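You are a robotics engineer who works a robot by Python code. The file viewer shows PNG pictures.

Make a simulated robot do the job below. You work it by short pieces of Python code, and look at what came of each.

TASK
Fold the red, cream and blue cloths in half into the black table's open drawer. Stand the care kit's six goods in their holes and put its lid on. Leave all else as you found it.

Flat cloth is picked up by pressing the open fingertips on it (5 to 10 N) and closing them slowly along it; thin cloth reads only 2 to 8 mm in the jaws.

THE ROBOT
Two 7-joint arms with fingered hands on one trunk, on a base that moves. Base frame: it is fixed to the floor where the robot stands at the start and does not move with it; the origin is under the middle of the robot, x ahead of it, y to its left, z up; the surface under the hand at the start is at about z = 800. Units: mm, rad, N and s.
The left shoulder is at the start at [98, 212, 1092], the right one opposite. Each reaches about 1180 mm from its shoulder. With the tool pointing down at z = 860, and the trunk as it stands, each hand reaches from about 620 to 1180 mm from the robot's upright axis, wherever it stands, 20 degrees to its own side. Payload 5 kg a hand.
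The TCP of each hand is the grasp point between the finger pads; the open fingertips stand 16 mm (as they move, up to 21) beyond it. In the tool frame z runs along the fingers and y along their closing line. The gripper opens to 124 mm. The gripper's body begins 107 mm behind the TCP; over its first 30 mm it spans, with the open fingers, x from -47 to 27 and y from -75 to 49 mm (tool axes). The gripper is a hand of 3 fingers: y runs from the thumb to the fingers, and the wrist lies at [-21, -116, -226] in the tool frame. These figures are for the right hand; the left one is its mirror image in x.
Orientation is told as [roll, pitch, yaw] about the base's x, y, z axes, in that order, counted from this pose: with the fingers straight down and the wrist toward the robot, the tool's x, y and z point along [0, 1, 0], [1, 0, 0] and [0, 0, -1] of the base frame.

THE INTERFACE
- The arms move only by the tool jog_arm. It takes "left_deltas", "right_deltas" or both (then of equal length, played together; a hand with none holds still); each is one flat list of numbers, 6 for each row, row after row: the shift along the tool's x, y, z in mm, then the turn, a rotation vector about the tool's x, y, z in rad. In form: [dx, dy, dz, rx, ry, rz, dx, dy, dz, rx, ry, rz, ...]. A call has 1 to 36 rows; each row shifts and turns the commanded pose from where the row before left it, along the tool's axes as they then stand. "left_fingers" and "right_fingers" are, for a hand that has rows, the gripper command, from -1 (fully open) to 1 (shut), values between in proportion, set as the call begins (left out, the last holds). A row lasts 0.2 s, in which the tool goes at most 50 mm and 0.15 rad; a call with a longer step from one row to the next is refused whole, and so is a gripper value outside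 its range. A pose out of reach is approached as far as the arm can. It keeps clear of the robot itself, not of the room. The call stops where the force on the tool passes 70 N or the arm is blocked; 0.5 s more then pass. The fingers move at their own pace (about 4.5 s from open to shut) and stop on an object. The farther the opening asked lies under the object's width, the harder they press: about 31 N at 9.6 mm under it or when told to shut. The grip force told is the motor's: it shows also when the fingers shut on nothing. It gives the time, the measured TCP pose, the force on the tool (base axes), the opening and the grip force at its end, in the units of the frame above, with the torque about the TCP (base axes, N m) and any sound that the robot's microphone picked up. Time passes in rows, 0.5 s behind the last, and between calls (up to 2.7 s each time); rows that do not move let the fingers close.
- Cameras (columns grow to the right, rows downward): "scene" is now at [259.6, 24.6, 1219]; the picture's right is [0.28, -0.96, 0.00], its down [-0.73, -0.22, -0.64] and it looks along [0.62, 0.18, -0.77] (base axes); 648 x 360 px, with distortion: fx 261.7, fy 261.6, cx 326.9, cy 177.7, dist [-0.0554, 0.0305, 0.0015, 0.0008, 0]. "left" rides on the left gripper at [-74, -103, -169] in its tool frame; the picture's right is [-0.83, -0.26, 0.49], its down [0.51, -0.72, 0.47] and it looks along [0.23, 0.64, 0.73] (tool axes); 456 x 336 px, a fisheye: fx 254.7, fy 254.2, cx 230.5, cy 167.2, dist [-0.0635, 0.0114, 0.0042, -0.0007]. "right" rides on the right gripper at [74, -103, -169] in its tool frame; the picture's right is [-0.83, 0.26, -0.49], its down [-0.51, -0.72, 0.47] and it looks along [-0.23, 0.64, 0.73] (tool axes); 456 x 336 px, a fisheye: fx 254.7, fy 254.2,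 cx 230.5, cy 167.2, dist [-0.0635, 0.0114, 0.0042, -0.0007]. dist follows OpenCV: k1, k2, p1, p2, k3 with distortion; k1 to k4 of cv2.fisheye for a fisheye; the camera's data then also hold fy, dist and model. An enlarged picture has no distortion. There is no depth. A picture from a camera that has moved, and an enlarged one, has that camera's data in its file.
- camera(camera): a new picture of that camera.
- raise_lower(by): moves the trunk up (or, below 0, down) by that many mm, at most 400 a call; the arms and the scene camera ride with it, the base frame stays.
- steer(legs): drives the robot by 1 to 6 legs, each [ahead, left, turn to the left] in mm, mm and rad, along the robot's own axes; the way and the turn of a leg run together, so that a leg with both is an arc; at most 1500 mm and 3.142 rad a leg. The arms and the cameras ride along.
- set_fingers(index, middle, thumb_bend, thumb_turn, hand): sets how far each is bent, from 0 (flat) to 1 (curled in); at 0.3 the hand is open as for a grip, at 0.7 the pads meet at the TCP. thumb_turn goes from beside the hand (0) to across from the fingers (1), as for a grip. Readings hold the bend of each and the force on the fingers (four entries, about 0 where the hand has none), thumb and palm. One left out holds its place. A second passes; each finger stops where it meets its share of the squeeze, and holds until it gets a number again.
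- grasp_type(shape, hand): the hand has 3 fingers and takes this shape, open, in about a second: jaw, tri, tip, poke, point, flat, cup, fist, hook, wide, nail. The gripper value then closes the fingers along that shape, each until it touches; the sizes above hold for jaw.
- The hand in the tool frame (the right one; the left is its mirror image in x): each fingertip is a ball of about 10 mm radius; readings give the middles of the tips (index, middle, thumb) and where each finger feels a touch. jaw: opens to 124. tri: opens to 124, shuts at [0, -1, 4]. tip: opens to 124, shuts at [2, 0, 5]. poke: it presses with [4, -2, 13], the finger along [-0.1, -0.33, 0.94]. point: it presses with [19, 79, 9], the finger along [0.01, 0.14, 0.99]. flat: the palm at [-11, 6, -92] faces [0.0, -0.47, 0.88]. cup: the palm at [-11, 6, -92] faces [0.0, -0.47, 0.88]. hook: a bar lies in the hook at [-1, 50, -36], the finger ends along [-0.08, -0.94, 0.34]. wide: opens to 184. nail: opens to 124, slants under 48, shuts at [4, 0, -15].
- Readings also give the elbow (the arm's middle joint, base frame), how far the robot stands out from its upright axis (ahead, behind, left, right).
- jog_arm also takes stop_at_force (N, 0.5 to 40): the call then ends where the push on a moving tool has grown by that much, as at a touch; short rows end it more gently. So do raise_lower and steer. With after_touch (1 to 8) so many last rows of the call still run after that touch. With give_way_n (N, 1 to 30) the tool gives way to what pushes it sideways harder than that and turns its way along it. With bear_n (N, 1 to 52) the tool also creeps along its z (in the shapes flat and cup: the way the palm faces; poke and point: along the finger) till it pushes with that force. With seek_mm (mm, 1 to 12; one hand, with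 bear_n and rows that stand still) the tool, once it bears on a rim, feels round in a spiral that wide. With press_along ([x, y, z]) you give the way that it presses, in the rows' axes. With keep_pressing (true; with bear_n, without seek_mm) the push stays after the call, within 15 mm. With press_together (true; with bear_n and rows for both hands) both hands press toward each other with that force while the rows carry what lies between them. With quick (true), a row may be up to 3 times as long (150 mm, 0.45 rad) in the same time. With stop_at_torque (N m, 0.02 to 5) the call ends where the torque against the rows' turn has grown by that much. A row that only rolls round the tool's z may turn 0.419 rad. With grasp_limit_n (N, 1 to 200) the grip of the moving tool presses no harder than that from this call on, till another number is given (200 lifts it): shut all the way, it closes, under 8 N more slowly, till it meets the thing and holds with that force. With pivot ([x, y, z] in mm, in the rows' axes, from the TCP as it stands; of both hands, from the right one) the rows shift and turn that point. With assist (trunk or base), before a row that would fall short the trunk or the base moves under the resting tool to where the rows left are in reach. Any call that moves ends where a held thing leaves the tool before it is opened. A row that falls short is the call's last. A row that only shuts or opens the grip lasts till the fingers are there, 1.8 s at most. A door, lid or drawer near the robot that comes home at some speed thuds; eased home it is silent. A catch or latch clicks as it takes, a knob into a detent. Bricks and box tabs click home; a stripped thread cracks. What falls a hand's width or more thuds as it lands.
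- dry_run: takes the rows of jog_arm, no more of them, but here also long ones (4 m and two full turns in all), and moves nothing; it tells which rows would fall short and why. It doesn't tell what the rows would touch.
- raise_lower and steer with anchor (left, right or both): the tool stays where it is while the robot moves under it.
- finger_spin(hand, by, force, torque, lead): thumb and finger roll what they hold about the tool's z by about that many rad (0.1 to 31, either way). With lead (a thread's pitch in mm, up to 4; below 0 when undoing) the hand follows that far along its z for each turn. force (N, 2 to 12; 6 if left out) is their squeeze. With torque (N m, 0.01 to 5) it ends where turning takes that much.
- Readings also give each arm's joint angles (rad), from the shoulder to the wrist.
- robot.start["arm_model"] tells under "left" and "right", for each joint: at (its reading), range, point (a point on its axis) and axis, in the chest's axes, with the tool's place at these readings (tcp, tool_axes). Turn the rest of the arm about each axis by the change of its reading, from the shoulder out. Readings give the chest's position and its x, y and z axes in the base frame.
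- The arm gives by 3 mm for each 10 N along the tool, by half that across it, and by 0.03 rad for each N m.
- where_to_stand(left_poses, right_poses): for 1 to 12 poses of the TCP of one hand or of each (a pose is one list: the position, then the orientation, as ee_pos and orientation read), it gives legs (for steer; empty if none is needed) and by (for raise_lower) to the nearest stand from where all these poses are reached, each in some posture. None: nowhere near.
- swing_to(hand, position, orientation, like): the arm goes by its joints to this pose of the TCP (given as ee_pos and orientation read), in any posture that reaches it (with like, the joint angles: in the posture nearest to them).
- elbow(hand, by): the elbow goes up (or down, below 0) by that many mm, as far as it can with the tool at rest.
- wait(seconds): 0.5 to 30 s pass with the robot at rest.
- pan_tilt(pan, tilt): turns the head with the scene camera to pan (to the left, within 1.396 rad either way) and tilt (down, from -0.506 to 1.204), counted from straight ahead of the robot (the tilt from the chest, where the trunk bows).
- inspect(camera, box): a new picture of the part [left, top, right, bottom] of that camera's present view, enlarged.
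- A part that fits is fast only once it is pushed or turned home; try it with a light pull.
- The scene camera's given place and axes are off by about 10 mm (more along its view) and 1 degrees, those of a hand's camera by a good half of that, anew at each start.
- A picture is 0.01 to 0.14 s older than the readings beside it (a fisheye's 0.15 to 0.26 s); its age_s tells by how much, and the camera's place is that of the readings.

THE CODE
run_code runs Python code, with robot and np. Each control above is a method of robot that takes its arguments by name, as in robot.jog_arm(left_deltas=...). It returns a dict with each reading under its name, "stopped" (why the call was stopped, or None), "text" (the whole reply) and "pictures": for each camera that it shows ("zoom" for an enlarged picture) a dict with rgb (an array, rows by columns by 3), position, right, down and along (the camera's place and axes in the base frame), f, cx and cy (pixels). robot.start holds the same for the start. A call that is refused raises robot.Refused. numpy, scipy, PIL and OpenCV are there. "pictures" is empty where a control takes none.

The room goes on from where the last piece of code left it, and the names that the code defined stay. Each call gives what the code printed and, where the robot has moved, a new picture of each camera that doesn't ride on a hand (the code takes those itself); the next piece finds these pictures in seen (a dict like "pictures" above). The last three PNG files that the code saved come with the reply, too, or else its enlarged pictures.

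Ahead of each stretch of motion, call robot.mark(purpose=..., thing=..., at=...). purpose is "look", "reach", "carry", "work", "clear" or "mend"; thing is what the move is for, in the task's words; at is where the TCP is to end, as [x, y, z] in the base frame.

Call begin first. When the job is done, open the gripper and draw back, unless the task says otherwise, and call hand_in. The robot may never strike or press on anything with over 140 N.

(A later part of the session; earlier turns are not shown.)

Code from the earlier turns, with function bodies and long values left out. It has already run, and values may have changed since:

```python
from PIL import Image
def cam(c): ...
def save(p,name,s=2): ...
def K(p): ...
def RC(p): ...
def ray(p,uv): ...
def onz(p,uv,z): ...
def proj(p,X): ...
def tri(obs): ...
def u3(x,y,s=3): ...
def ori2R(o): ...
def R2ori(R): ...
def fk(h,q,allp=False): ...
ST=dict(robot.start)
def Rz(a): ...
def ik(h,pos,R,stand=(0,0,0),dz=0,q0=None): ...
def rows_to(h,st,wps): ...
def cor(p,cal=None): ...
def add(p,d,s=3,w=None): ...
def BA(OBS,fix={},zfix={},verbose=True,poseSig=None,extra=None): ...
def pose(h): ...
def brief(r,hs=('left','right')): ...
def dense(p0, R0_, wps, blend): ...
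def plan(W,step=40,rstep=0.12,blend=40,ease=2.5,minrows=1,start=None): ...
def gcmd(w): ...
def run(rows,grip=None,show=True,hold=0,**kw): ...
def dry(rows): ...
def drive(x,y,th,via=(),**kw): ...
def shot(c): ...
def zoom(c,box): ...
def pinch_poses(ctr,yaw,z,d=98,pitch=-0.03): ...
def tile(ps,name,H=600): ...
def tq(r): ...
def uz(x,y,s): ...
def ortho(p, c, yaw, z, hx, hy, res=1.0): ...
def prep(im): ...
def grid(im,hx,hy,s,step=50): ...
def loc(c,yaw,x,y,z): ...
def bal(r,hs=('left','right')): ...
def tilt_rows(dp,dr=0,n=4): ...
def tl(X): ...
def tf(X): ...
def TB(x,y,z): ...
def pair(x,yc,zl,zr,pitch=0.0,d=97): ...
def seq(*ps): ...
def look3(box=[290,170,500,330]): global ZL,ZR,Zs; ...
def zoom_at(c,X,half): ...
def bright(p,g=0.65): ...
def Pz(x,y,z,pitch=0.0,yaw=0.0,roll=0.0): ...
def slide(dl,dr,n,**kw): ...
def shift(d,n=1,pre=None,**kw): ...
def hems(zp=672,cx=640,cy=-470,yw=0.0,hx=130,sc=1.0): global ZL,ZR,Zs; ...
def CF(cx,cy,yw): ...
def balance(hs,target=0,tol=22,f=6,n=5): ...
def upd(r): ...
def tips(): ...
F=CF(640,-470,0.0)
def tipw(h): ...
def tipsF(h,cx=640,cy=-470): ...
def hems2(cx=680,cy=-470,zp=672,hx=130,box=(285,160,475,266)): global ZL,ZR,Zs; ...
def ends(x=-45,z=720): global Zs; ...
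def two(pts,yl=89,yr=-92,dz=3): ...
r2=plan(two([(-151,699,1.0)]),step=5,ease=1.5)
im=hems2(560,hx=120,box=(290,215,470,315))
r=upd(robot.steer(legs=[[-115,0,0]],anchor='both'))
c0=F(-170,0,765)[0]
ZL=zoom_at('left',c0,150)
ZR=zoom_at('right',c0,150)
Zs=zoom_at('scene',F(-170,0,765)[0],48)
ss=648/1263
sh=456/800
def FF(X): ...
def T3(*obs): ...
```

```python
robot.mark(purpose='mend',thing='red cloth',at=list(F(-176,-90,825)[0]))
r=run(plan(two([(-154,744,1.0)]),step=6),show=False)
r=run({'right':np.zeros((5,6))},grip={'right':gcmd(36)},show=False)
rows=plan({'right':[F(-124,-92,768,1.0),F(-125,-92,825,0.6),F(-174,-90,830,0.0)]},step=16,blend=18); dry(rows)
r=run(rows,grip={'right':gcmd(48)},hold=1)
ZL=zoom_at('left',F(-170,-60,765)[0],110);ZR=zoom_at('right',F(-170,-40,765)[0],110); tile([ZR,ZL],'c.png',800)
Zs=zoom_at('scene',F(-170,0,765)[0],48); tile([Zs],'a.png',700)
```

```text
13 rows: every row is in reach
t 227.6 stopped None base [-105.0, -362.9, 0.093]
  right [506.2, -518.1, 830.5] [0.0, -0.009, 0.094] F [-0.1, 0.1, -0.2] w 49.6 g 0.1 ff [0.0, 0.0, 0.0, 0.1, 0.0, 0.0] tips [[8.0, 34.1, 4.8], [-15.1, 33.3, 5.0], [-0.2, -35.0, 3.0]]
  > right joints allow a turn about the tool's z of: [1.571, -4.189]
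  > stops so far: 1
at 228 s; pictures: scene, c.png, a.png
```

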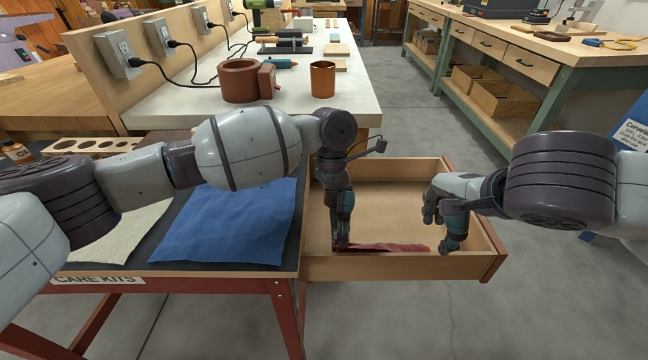

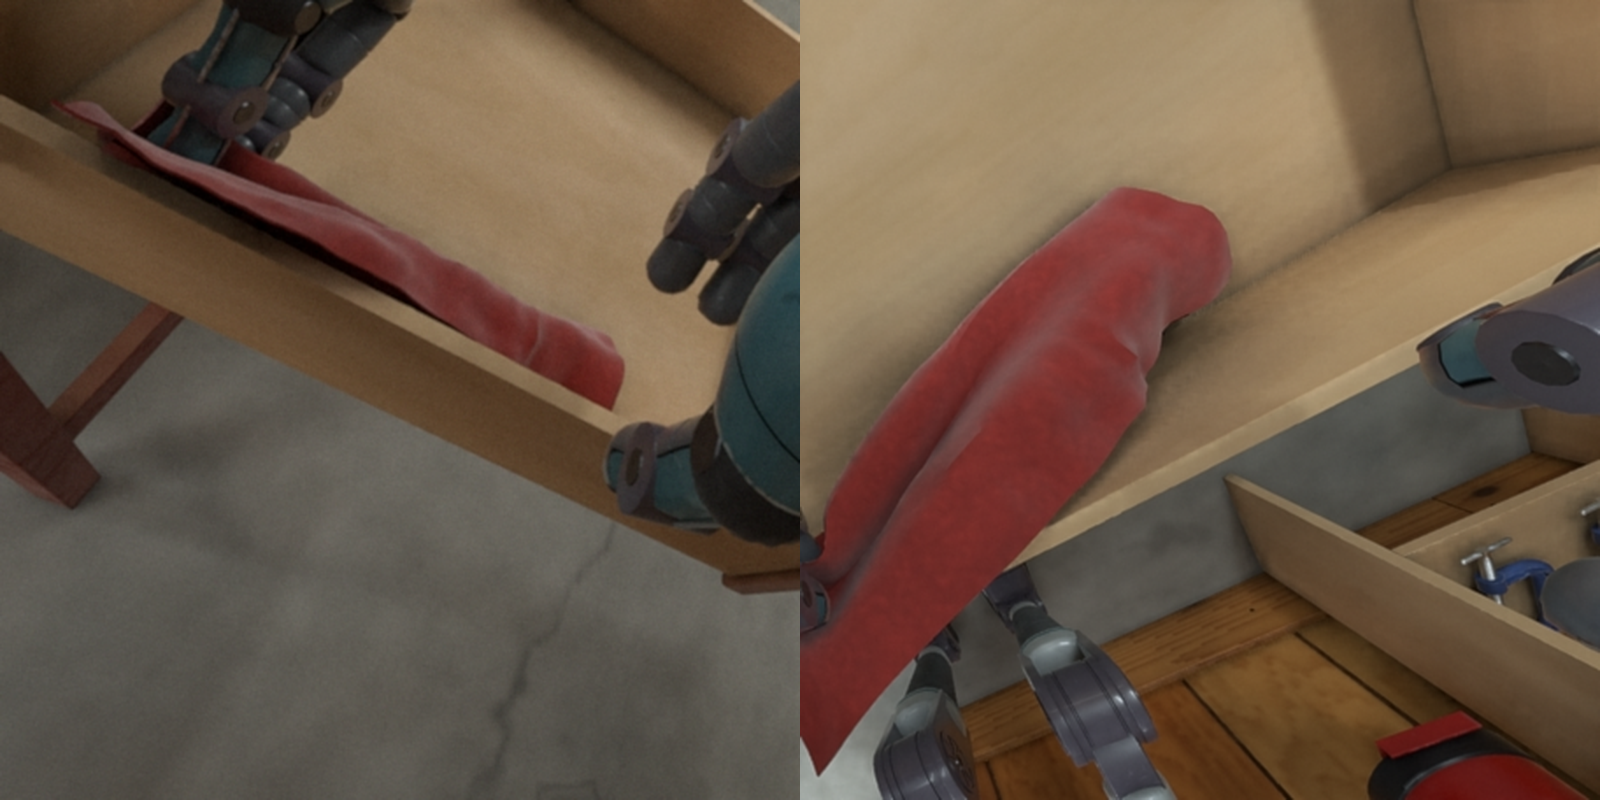

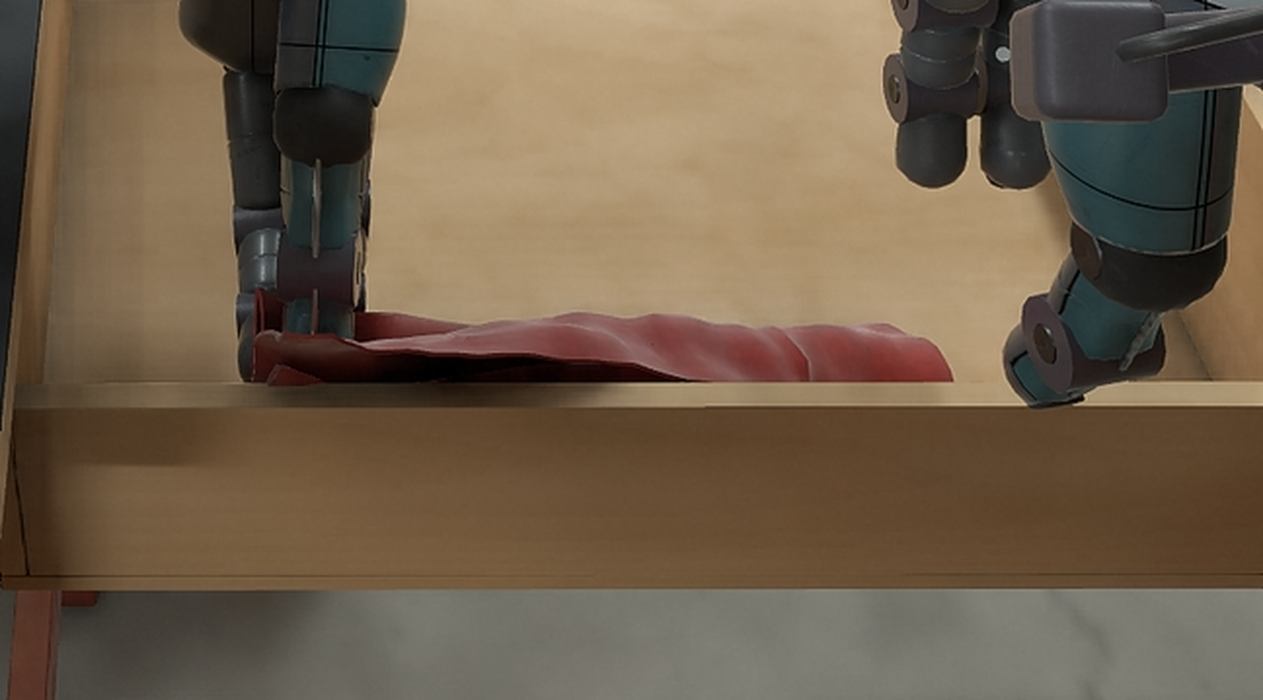

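```python
def curve3(pa,A,sa,pb,B,sb,zr=(690,830)):
    qa,qb=cor(pa),cor(pb); B=np.array(B,float)*sb
    t=np.linspace(0,len(B)-1,400); Bd=np.c_[np.interp(t,range(len(B)),B[:,0]),np.interp(t,range(len(B)),B[:,1])]
    for uv in A:
        X=np.array([onz(qa,np.array(uv)*sa,z) for z in np.arange(*zr,0.5)]); u=proj(qb,X)
        d=np.linalg.norm(u[:,None]-Bd[None],axis=2).min(1); i=d.argmin(); print(uv,FF(X[i]),round(d[i],1))
curve3(Zs,[(262,333),(283,333),(330,340),(380,350),(440,354),(520,354),(580,364),(640,370),(690,381)],ss,ZL,[(18,775),(100,680),(185,590),(250,522),(300,470),(345,405)],sh)
print('silhouette of arch')
a=zoom_at('right',F(-172,10,765)[0],45); b=zoom_at('left',F(-172,10,765)[0],60); tile([bright(a),bright(b)],'c.png',800)
tile([bright(zoom_at('scene',F(-172,20,765)[0],26))],'a.png',700)
```

```text
(262, 333) [-192.2  107.2  803. ] 10.4
(283, 333) [-192.6  101.7  803.5] 1.7
(330, 340) [-190.8   88.8  798. ] 0.5
(380, 350) [-189.3   74.9  791.5] 0.3
(440, 354) [-185.9   57.8  785. ] 0.1
(520, 354) [-180.9   34.4  778. ] 0.4
(580, 364) [-178.9   16.4  770.5] 0.3
(640, 370) [-176.3   -2.   764. ] 0.4
(690, 381) [-175.1  -17.6  757. ] 0.4
silhouette of arch
at 228 s; pictures: c.png, a.png
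```

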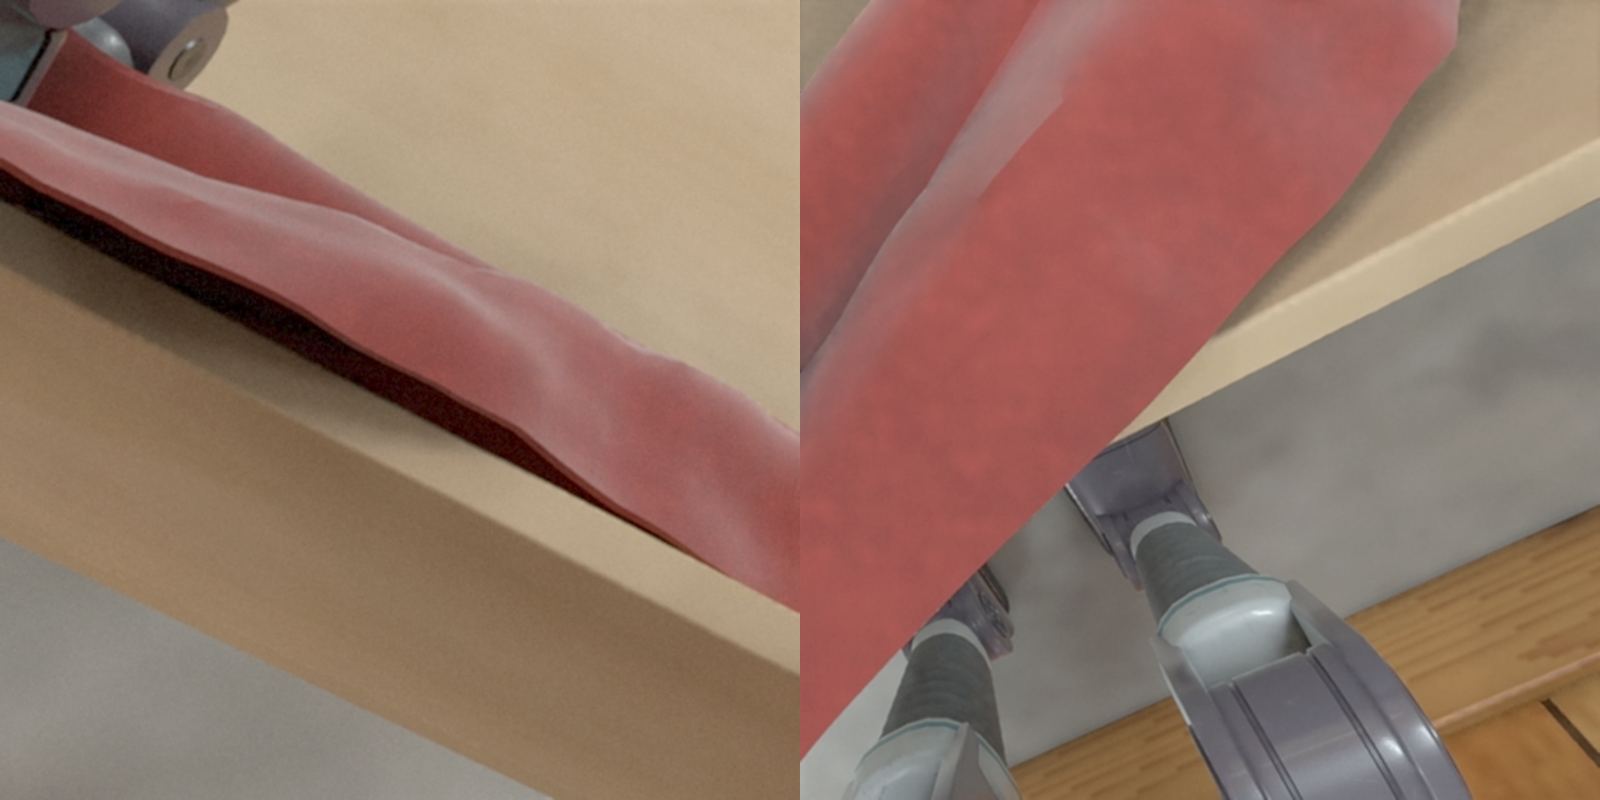

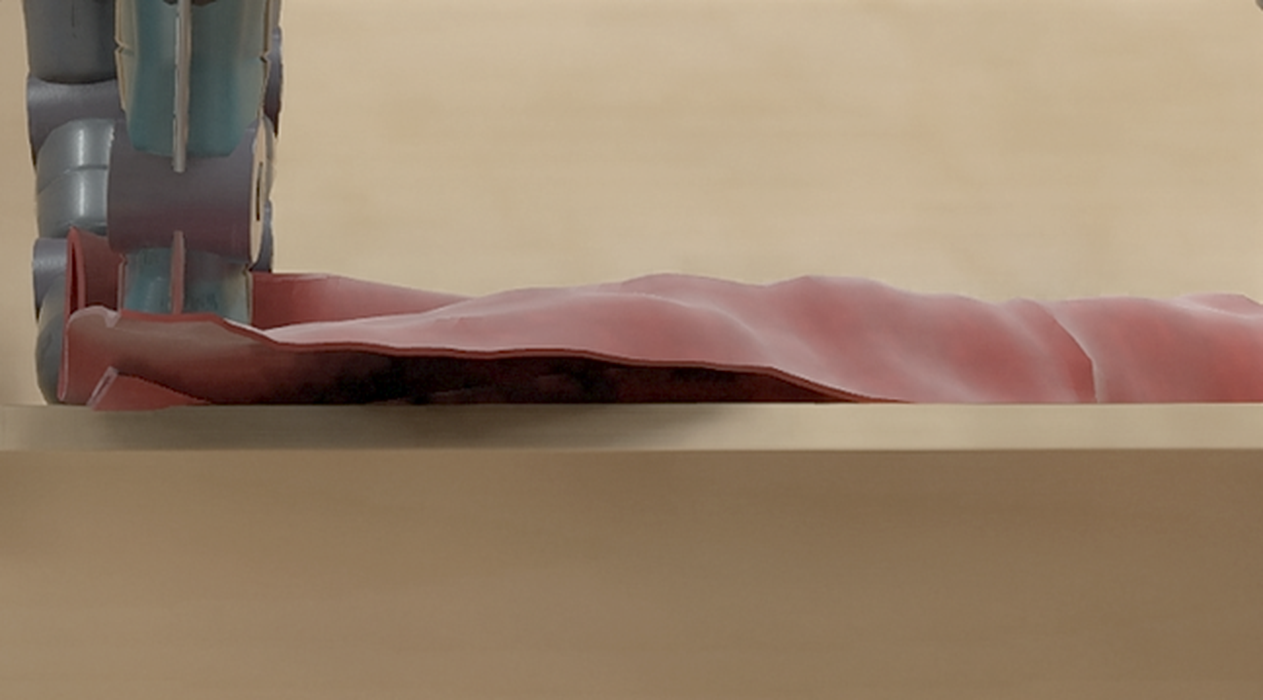

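```python
for p in (-0.3,-0.6,-0.9):
  for yw in (0,0.4):
    print(p,yw); dry(plan({'right':[F(-215,-30,830,p/2,yw/2),F(-215,10,815,p,yw),F(-178,10,795,p,yw)]},step=25))
```

```text
-0.3 0
9 rows: right hand would fall short: row 3, 4, 5, 6 (row 3: joint 4 at its end (1 is at the shoulder); short by 11.0 mm and 0.017 rad; the last pose is in reach with the trunk moved by 50.0 mm; with assist the robot looks for a place from which the rows are in reach)
right fingertips at the last pose, as now bent (base frame): [[533.0, -407.0, 801.0], [534.0, -430.0, 800.0], [468.0, -421.0, 782.0]]
-0.3 0.4
9 rows: right hand would fall short: row 3, 4, 5 (row 3: joint 4 at its end (1 is at the shoulder); short by 12.0 mm and 0.035 rad; another posture of the arm reaches the last pose; with assist the robot looks for a place from which the rows are in reach)
right fingertips at the last pose, as now bent (base frame): [[526.0, -395.0, 801.0], [536.0, -416.0, 800.0], [471.0, -433.0, 782.0]]
-0.6 0
10 rows: right hand would fall short: row 3, 4, 5, 6, 7 (row 3: joint 4 at its end (1 is at the shoulder); short by 20.0 mm and 0.087 rad; the last pose is in reach with the trunk moved by 50.0 mm; with assist the robot looks for a place from which the rows are in reach)
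right fingertips at the last pose, as now bent (base frame): [[530.0, -407.0, 810.0], [531.0, -430.0, 810.0], [473.0, -420.0, 773.0]]
-0.6 0.4
10 rows: right hand would fall short: row 3, 4, 5, 6, 7 (row 3: joint 4 at its end (1 is at the shoulder); short by 21.0 mm and 0.105 rad; the last pose is in reach with the trunk moved by 50.0 mm; with assist the robot looks for a place from which the rows are in reach)
right fingertips at the last pose, as now bent (base frame): [[524.0, -397.0, 811.0], [534.0, -417.0, 810.0], [476.0, -431.0, 773.0]]
-0.9 0
12 rows: right hand would fall short: row 3, 4, 5, 6, 7, 8, 9 (row 3: joint 4 at its end (1 is at the shoulder); short by 17.0 mm and 0.105 rad; another posture of the arm reaches the last pose; with assist the robot looks for a place from which the rows are in reach)
right fingertips at the last pose, as now bent (base frame): [[525.0, -408.0, 819.0], [526.0, -431.0, 818.0], [481.0, -420.0, 766.0]]
-0.9 0.4
13 rows: right hand would fall short: row 3, 4, 5, 6, 7, 8, 9, 10 (row 3: joint 4 at its end (1 is at the shoulder); short by 13.0 mm and 0.087 rad; another posture of the arm reaches the last pose; with assist the robot looks for a place from which the rows are in reach)
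right fingertips at the last pose, as now bent (base frame): [[518.0, -399.0, 819.0], [529.0, -420.0, 818.0], [483.0, -427.0, 766.0]]
at 228 s; pictures: scene
```

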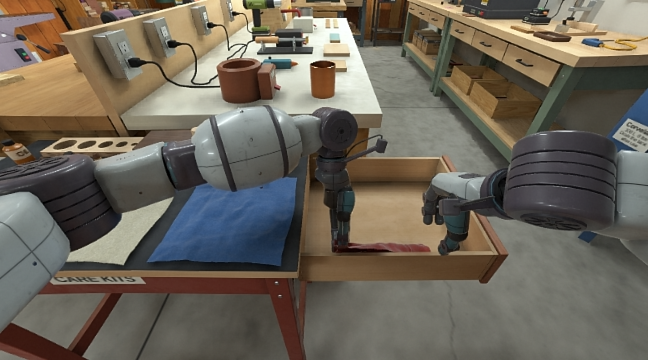

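```python
robot.mark(purpose='mend',thing='red cloth',at=list(F(-178,46,787)[0]))
W={'right':[F(-176,10,835,-0.15,0,0.2),F(-179,38,812,-0.25,0,0.35),F(-179,46,788,-0.25,0,0.35)],'left':[F(-154,89,746,1.0),F(-154,89,750,1.0),F(-154,89,750,1.0)]}
rows=plan(W,step=[22,12,7],blend=14); dry(rows)
r=run(rows,grip={'right':gcmd(42)},hold=1); tipsF('right')
a=zoom_at('right',F(-176,50,778)[0],60); b=zoom_at('left',F(-176,50,778)[0],60); tile([bright(a),bright(b)],'c.png',800)
tile([bright(zoom_at('scene',F(-172,40,775)[0],26))],'a.png',700)
```

```text
14 rows: every row is in reach
t 230.8 stopped None base [-105.0, -362.9, 0.093]
  right [496.8, -382.2, 787.9] [0.351, -0.244, 0.08] F [-0.1, 0.2, -0.1] w 42.5 g 0.1 ff [0.0, 0.0, 0.0, 0.0, 0.1, 0.0] tips [[7.5, 30.1, 4.4], [-15.6, 30.7, 5.6], [-0.4, -32.5, 3.9]]
  left [518.6, -337.0, 750.1] [-0.007, 1.0, 0.078] F [7.3, 0.5, -2.9] w 0.0 g 30.8 ff [0.0, 0.1, 0.0, 0.0, 0.0, 0.0] tips [[-7.8, 6.2, 4.7], [11.5, 3.0, 4.7], [-1.7, -13.1, 4.5]]
  > left joints allow a turn about the tool's z of: [2.443, -1.571]
  > right joints allow a turn about the tool's z of: [1.396, -1.047]
  > stops so far: 1
right tips in cloth frame [[-148.6, 54.4, 793.7], [-146.0, 33.1, 785.0], [-208.9, 47.3, 776.4]]
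at 231 s; pictures: scene, c.png, a.png
```

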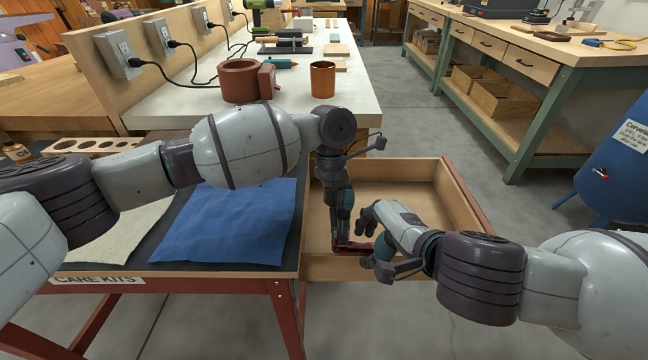

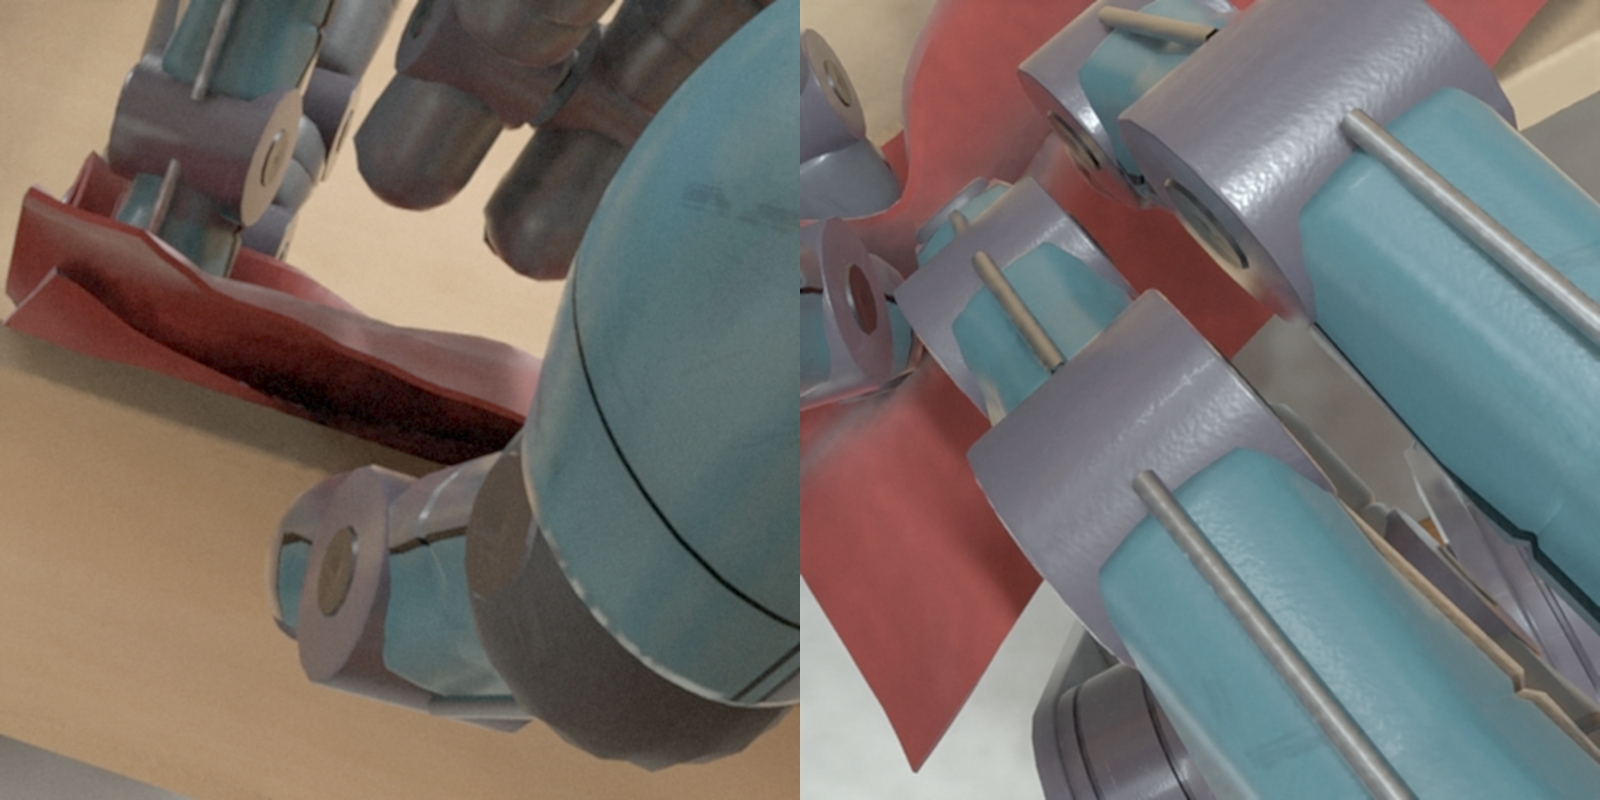

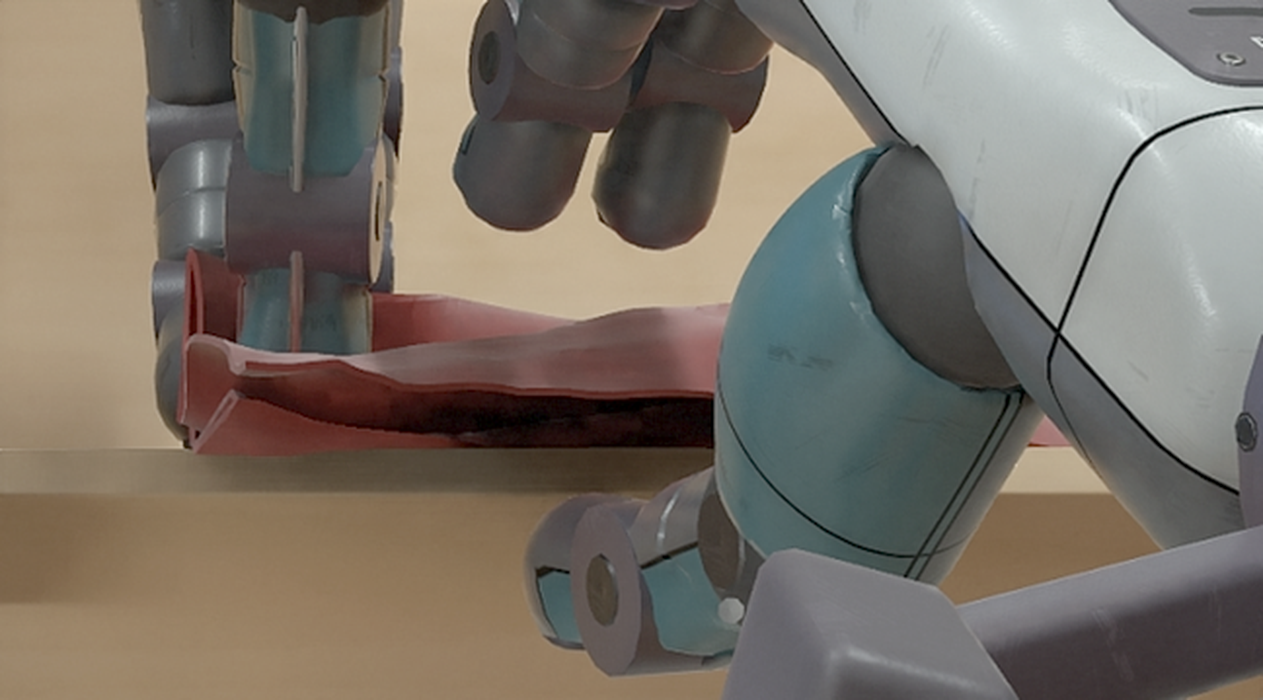

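```python
W={'right':[F(-178,46,786,-0.25,0,0.35)],'left':[F(-151.5,89,750,1.0)]}
rows=plan(W,step=3,minrows=2)
r=run(rows,grip={'right':1},hold=9); tipsF('right')
a=zoom_at('right',F(-176,50,778)[0],60); b=zoom_at('left',F(-176,50,778)[0],60); tile([bright(a),bright(b)],'c.png',800)
tile([bright(zoom_at('scene',F(-172,40,775)[0],26))],'a.png',700)
```

```text
t 233.6 stopped None base [-105.0, -362.9, 0.093]
  right [497.5, -382.1, 787.0] [0.351, -0.253, 0.089] F [1.5, 0.6, 0.0] w 0.0 g 31.0 ff [0.0, 0.0, 0.1, 0.1, 0.1, 0.0] tips [[9.9, 2.7, 4.8], [-18.0, 3.0, 3.8], [-1.8, -6.3, 2.6]]
  left [518.8, -336.7, 749.9] [-0.005, 1.0, 0.089] F [5.4, -0.1, -1.9] w 0.0 g 32.0 ff [0.0, 0.0, 0.1, 0.0, 0.1, 0.1] tips [[-7.8, 6.2, 4.7], [11.5, 3.0, 4.7], [-1.7, -13.1, 4.5]]
  > left joints allow a turn about the tool's z of: [2.443, -1.571]
  > right joints allow a turn about the tool's z of: [1.396, -1.047]
  > stops so far: 1
right tips in cloth frame [[-174.7, 57.1, 786.6], [-172.2, 30.5, 778.3], [-182.9, 45.3, 782.5]]
at 234 s; pictures: scene, c.png, a.png
```

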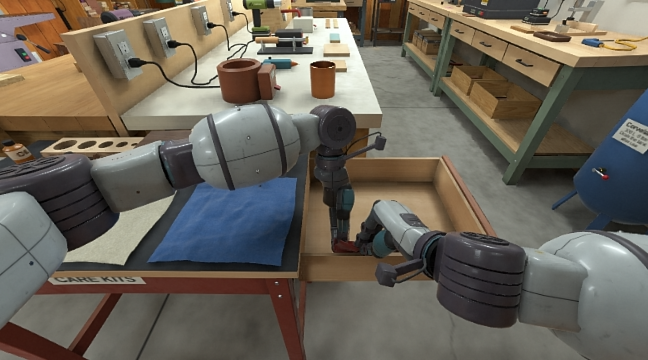

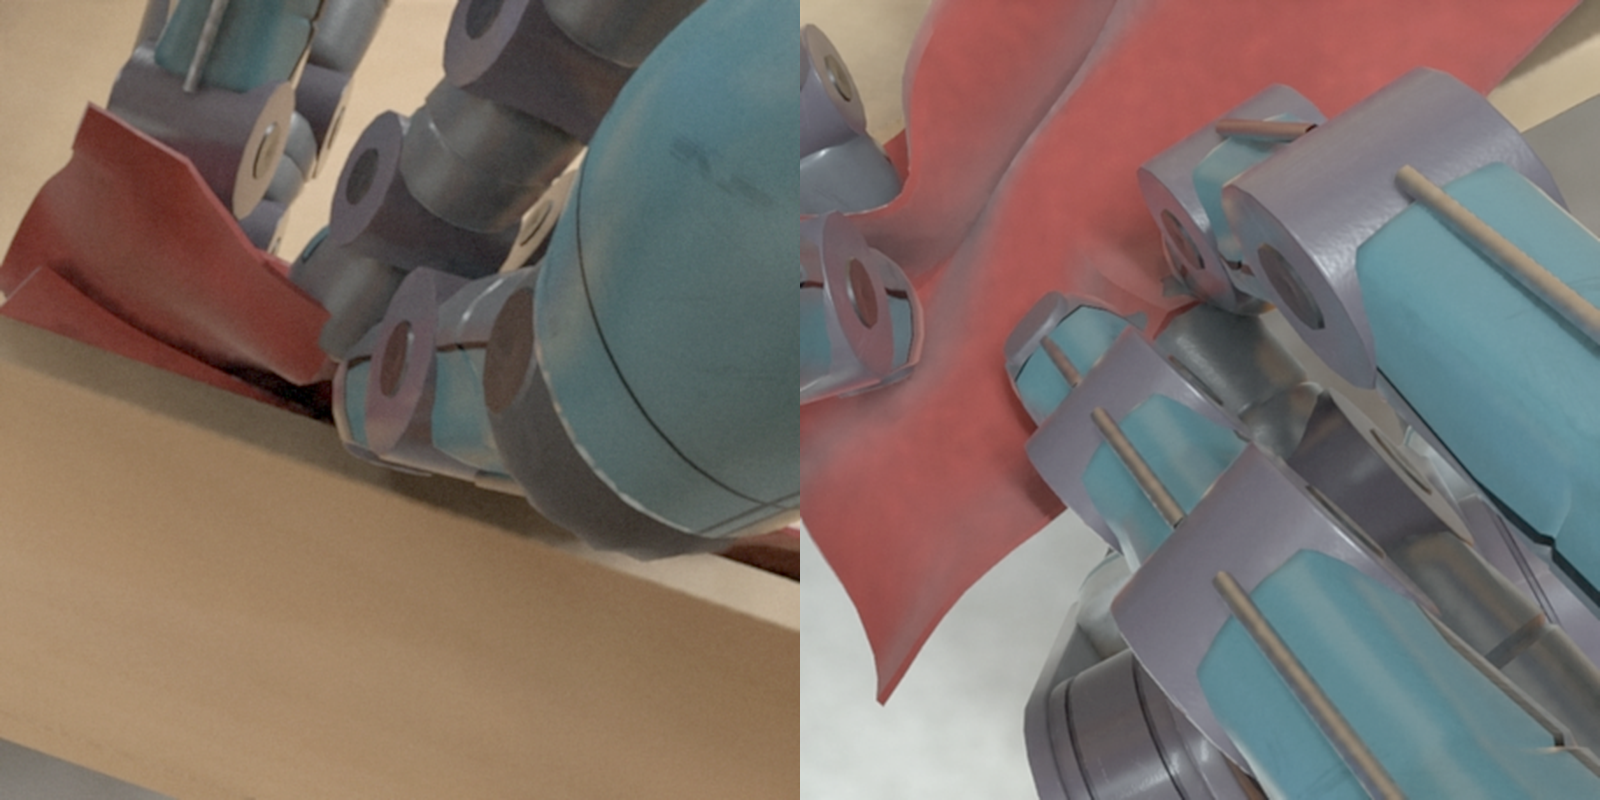

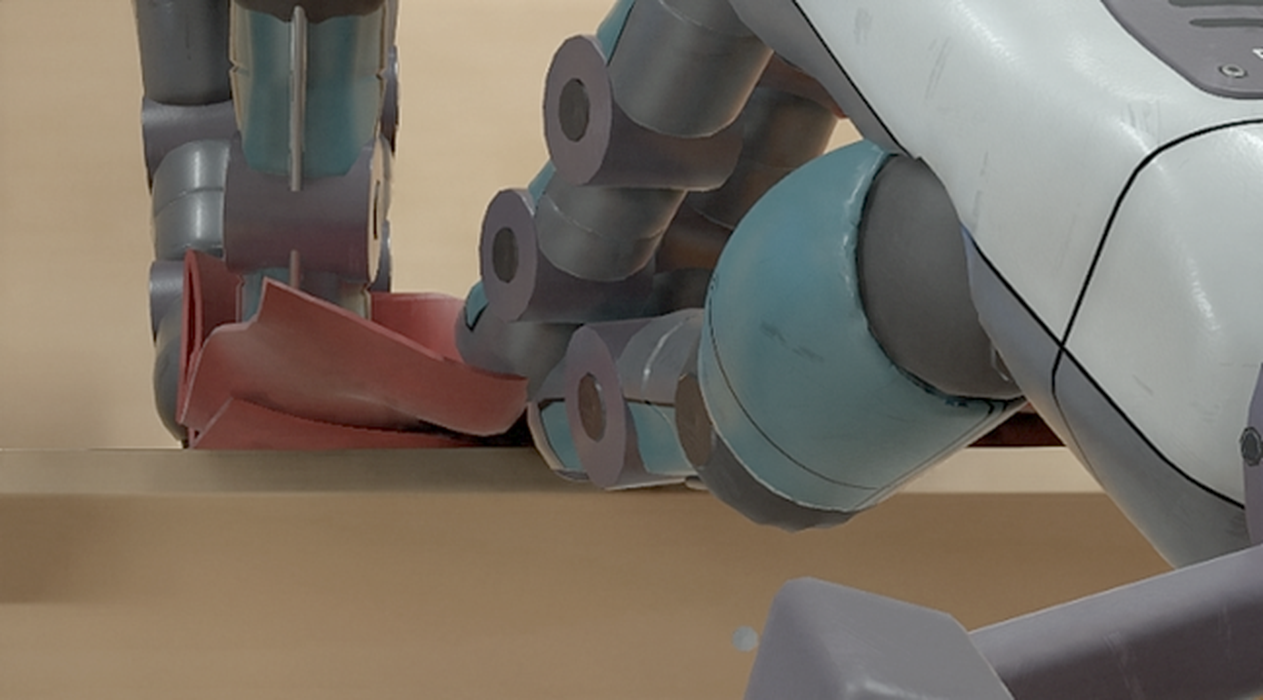

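```python
r=run({'right':np.zeros((4,6))},grip={'right':gcmd(38)},show=False)
W={'right':[F(-167,48,782,-0.03,0,0.3)],'left':[F(-149,89,750,1.0)]}
r=run(plan(W,step=4,rstep=0.07,minrows=4),show=False); tipsF('right')
r=run({'right':np.zeros((9,6))},grip={'right':1}); tipsF('right'); print(r['left_ft_force'])
a=zoom_at('right',F(-176,50,778)[0],60); b=zoom_at('left',F(-176,50,778)[0],60); tile([bright(a),bright(b)],'c.png',800)
tile([bright(zoom_at('scene',F(-172,40,775)[0],26))],'a.png',700)
```

```text
right tips in cloth frame [[-138.8, 59.4, 780.8], [-138.0, 36.0, 774.0], [-196.7, 49.8, 778.3]]
t 241.2 stopped None base [-105.0, -362.9, 0.093]
  right [507.4, -379.0, 782.1] [0.304, -0.032, 0.087] F [-0.2, -0.2, -0.3] w 0.0 g 31.2 ff [0.1, 0.0, 0.0, 0.0, 0.0, 0.1] tips [[9.5, 3.3, 5.0], [-16.8, -0.5, 2.5], [-1.2, -8.7, 3.5]]
  > right joints allow a turn about the tool's z of: [1.571, -2.618]
  > stops so far: 1
right tips in cloth frame [[-164.1, 58.9, 780.3], [-167.7, 33.1, 774.7], [-176.0, 48.2, 778.1]]
[0.0, -0.4, -1.2]
at 241 s; pictures: scene, c.png, a.png
```

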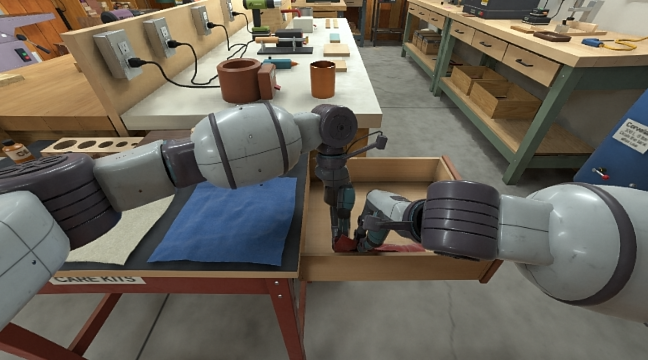

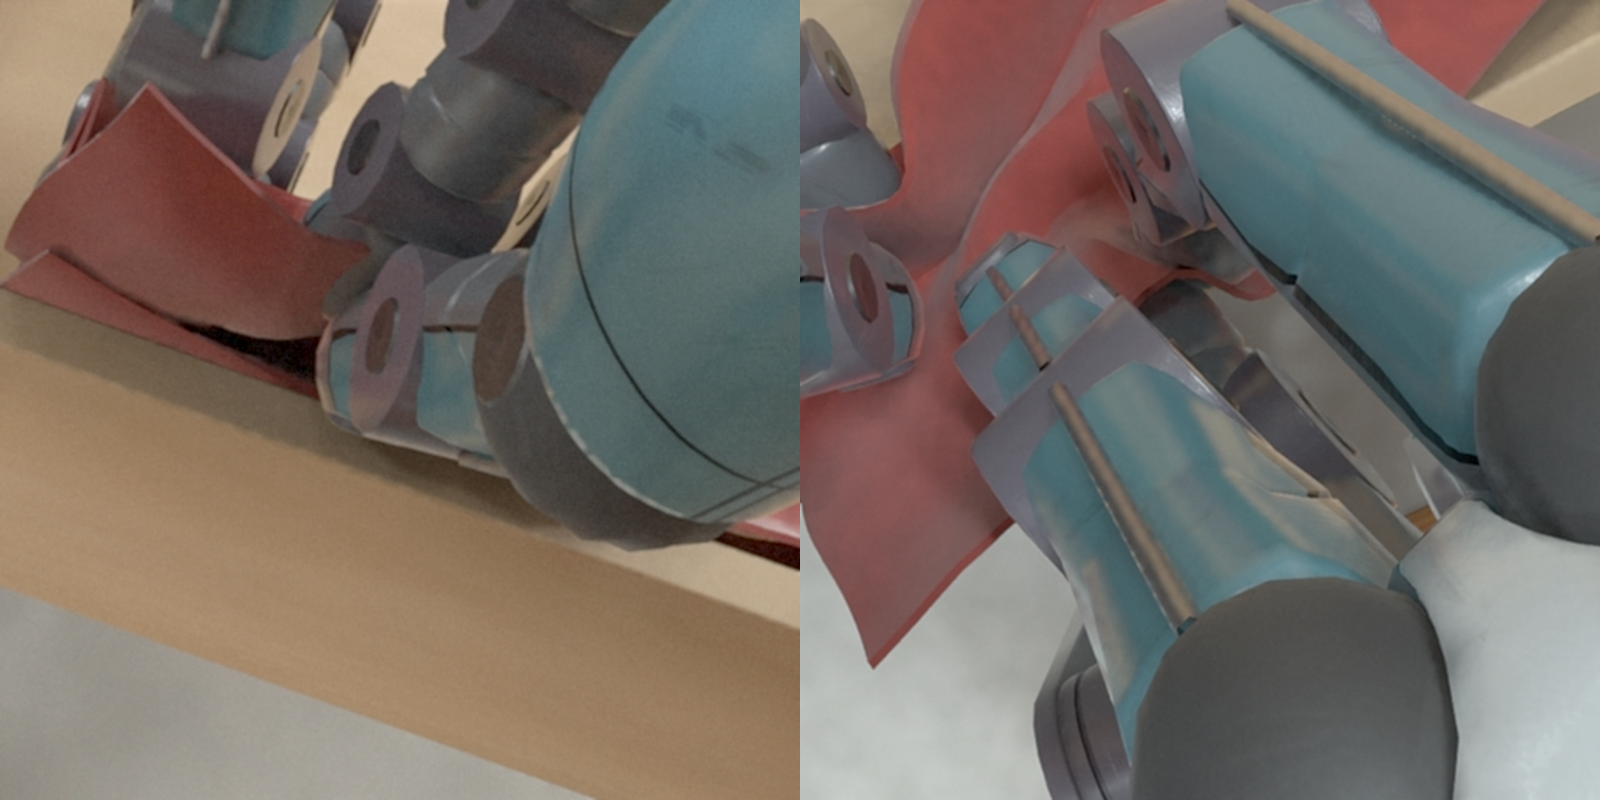

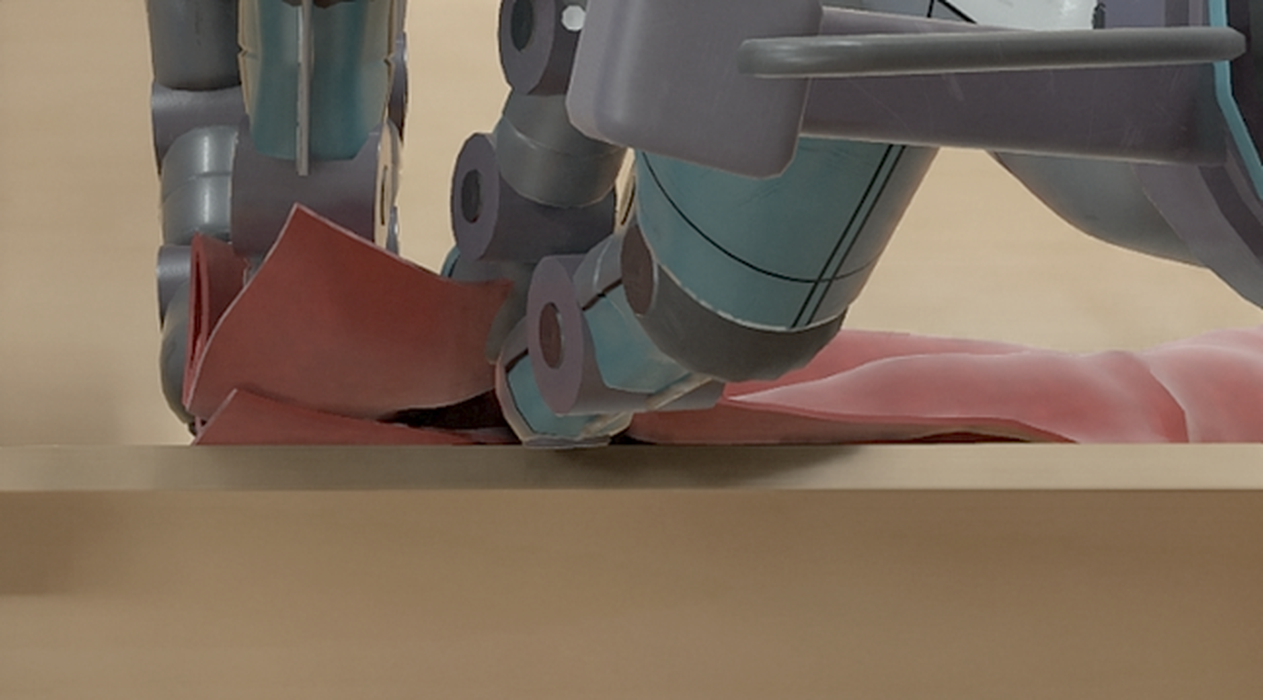

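```python
robot.mark(purpose='mend',thing='red cloth',at=list(F(-120,110,900)[0]))
r=run({'left':np.zeros((4,6))},grip={'left':gcmd(34)},show=False)
W={'left':[F(-116,92,772,1.0),F(-95,115,850,0.6,0,-0.25),F(-120,105,905,0.0,0,-0.35)],'right':[F(-167,48,786,-0.03,0,0.3),F(-155,35,805,-0.02,0,0.35),F(-125,25,835,0.0,0,0.35)]}
rows=plan(W,step=[12,20,20],blend=16); dry(rows)
r=run(rows,grip={'left':gcmd(40)},hold=1); tipsF('right')
c0=F(-125,50,820)[0]
ZR=zoom_at('right',c0,130); ZL=zoom_at('left',c0,130); tile([bright(ZR),bright(ZL)],'c.png',800)
Zs=zoom_at('scene',F(-125,20,790)[0],55); tile([bright(Zs)],'a.png',700)
```

```text
16 rows: every row is in reach
t 246.4 stopped None base [-105.1, -362.9, 0.093]
  left [548.9, -319.1, 904.8] [-0.345, -0.004, 0.087] F [-0.2, 0.2, -0.2] w 40.3 g 0.1 ff [0.0, 0.1, 0.0, 0.0, 0.1, 0.0] tips [[-9.4, 30.1, 4.9], [14.9, 30.0, 5.3], [-0.2, -31.3, 3.4]]
  right [551.9, -399.0, 835.3] [0.344, 0.005, 0.084] F [0.0, -0.1, -0.4] w 0.0 g 31.2 ff [0.0, 0.0, 0.0, 0.0, 0.1, 0.1] tips [[9.5, 3.3, 5.0], [-16.8, -0.5, 2.5], [-1.2, -8.7, 3.5]]
  > left joints allow a turn about the tool's z of: [4.363, -1.571]
  > right joints allow a turn about the tool's z of: [1.571, -4.189]
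  > stops so far: 1
right tips in cloth frame [[-121.5, 35.2, 833.8], [-125.4, 9.6, 827.3], [-133.6, 24.6, 831.6]]
at 246 s; pictures: scene, c.png, a.png
```

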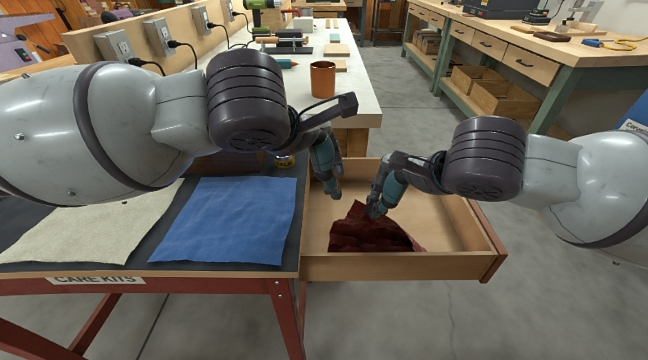

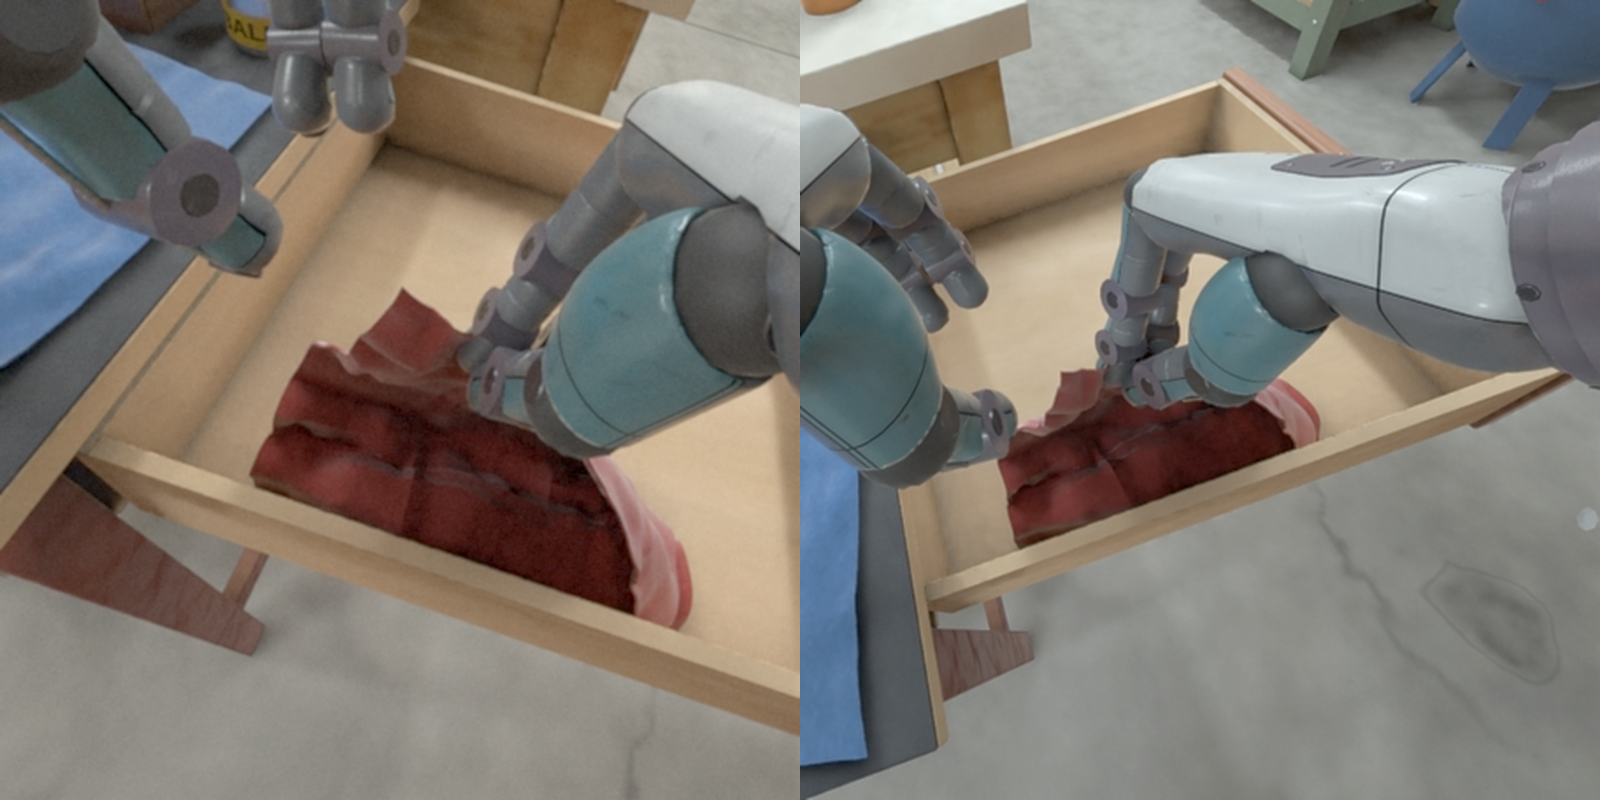

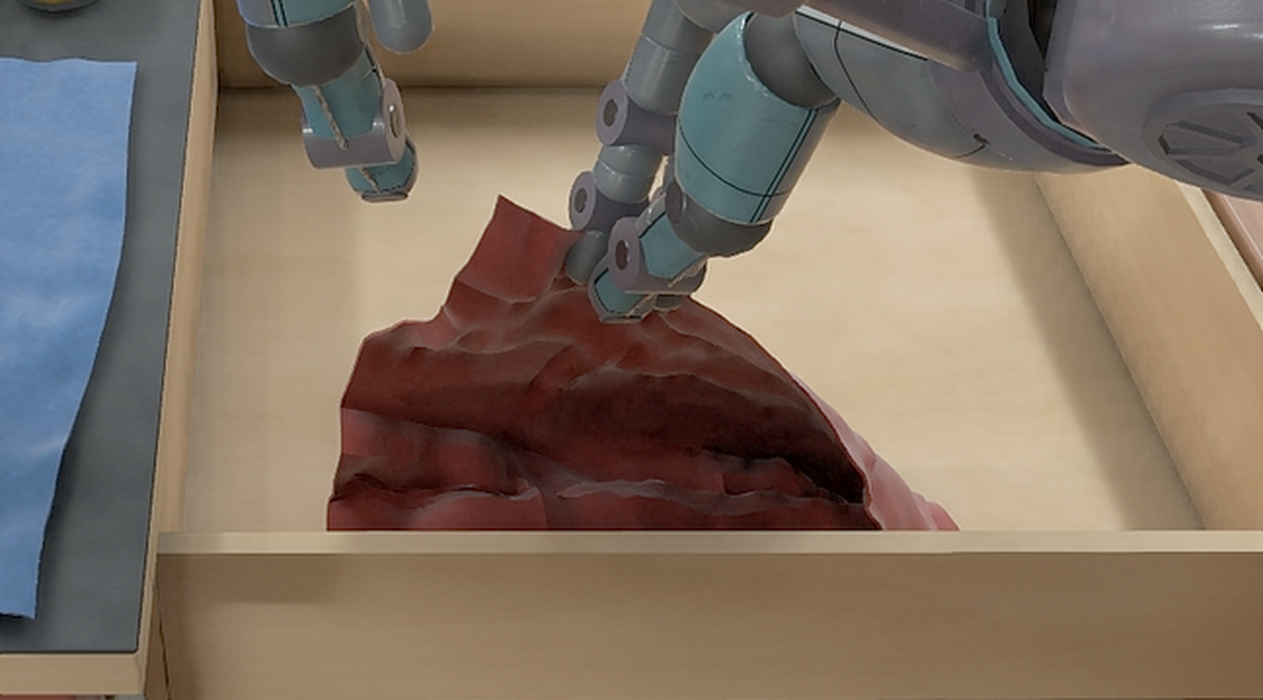

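```python
def T3(*obs):
    o=tri([(cor(p),np.array(uv)*s) for p,uv,s in obs]); print(FF(o[0]) if isinstance(o,tuple) else FF(o), o[1:] if isinstance(o,tuple) else '')
o=tri([(cor(p),np.array(uv)*s) for p,uv,s in [(Zs,(500,196),ss),(ZR,(402,289),sh),(ZL,(260,371),sh)]]); print(type(o),o)
T3((Zs,(500,196),ss),(ZR,(402,289),sh),(ZL,(260,371),sh))
T3((Zs,(455,278),ss),(ZR,(360,337),sh))
T3((Zs,(575,230),ss),(ZR,(465,333),sh))
T3((Zs,(365,338),ss),(ZR,(313,344),sh))
T3((Zs,(525,303),ss),(ZR,(425,375),sh))
T3((Zs,(865,470),ss),(ZR,(632,550),sh),(ZL,(485,425),sh))
```

```text
<class 'tuple'> (array([ 543.97, -355.7 ,  866.52]), array([0.9, 1.8, 0.9]))
[-129.    68.4  866.5] (array([0.9, 1.8, 0.9]),)
[-131.6   81.4  831.9] (array([0.8, 0.8]),)
[-123.6   43.4  845.7] (array([1., 1.]),)
[-120.7  109.2  789.5] (array([0.3, 0.3]),)
[-128.6   55.7  815.1] (array([1.1, 1.1]),)
[-162.4  -53.3  774.5] (array([2.2, 6.9, 5.2]),)
at 246 s; pictures: none, as the robot has not moved
```

```python
robot.mark(purpose='mend',thing='red cloth',at=list(F(-127,68,846)[0]))
rows=plan({'left':[F(-127,80,878,0,0,-0.3),F(-127,69,846,0,0,-0.3)]},step=12,blend=10); dry(rows)
r=run(rows,show=False)
r=run({'left':np.zeros((9,6))},grip={'left':1}); tipsF('left'); print(r['right_ft_force'])
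c0=F(-125,50,835)[0]
ZR=zoom_at('right',c0,70); ZL=zoom_at('left',c0,70); tile([bright(ZR),bright(ZL)],'c.png',800)
Zs=zoom_at('scene',F(-125,45,825)[0],28); tile([bright(Zs)],'a.png',700)
```

```text
9 rows: every row is in reach
t 252.7 stopped None base [-105.1, -362.9, 0.093]
  left [545.9, -354.5, 846.3] [-0.302, -0.002, 0.086] F [-0.2, 0.0, 0.1] w 0.0 g 31.1 ff [0.1, 0.1, 0.0, 0.0, 0.0, 0.0] tips [[-9.2, 5.5, 4.6], [10.3, 2.7, 6.4], [-1.0, -9.9, 4.2]]
  > left joints allow a turn about the tool's z of: [4.363, -1.396]
  > stops so far: 1
left tips in cloth frame [[-121.5, 59.3, 844.7], [-124.2, 77.3, 837.1], [-136.9, 67.2, 842.6]]
[-0.1, -0.2, -0.3]
at 253 s; pictures: scene, c.png, a.png
```

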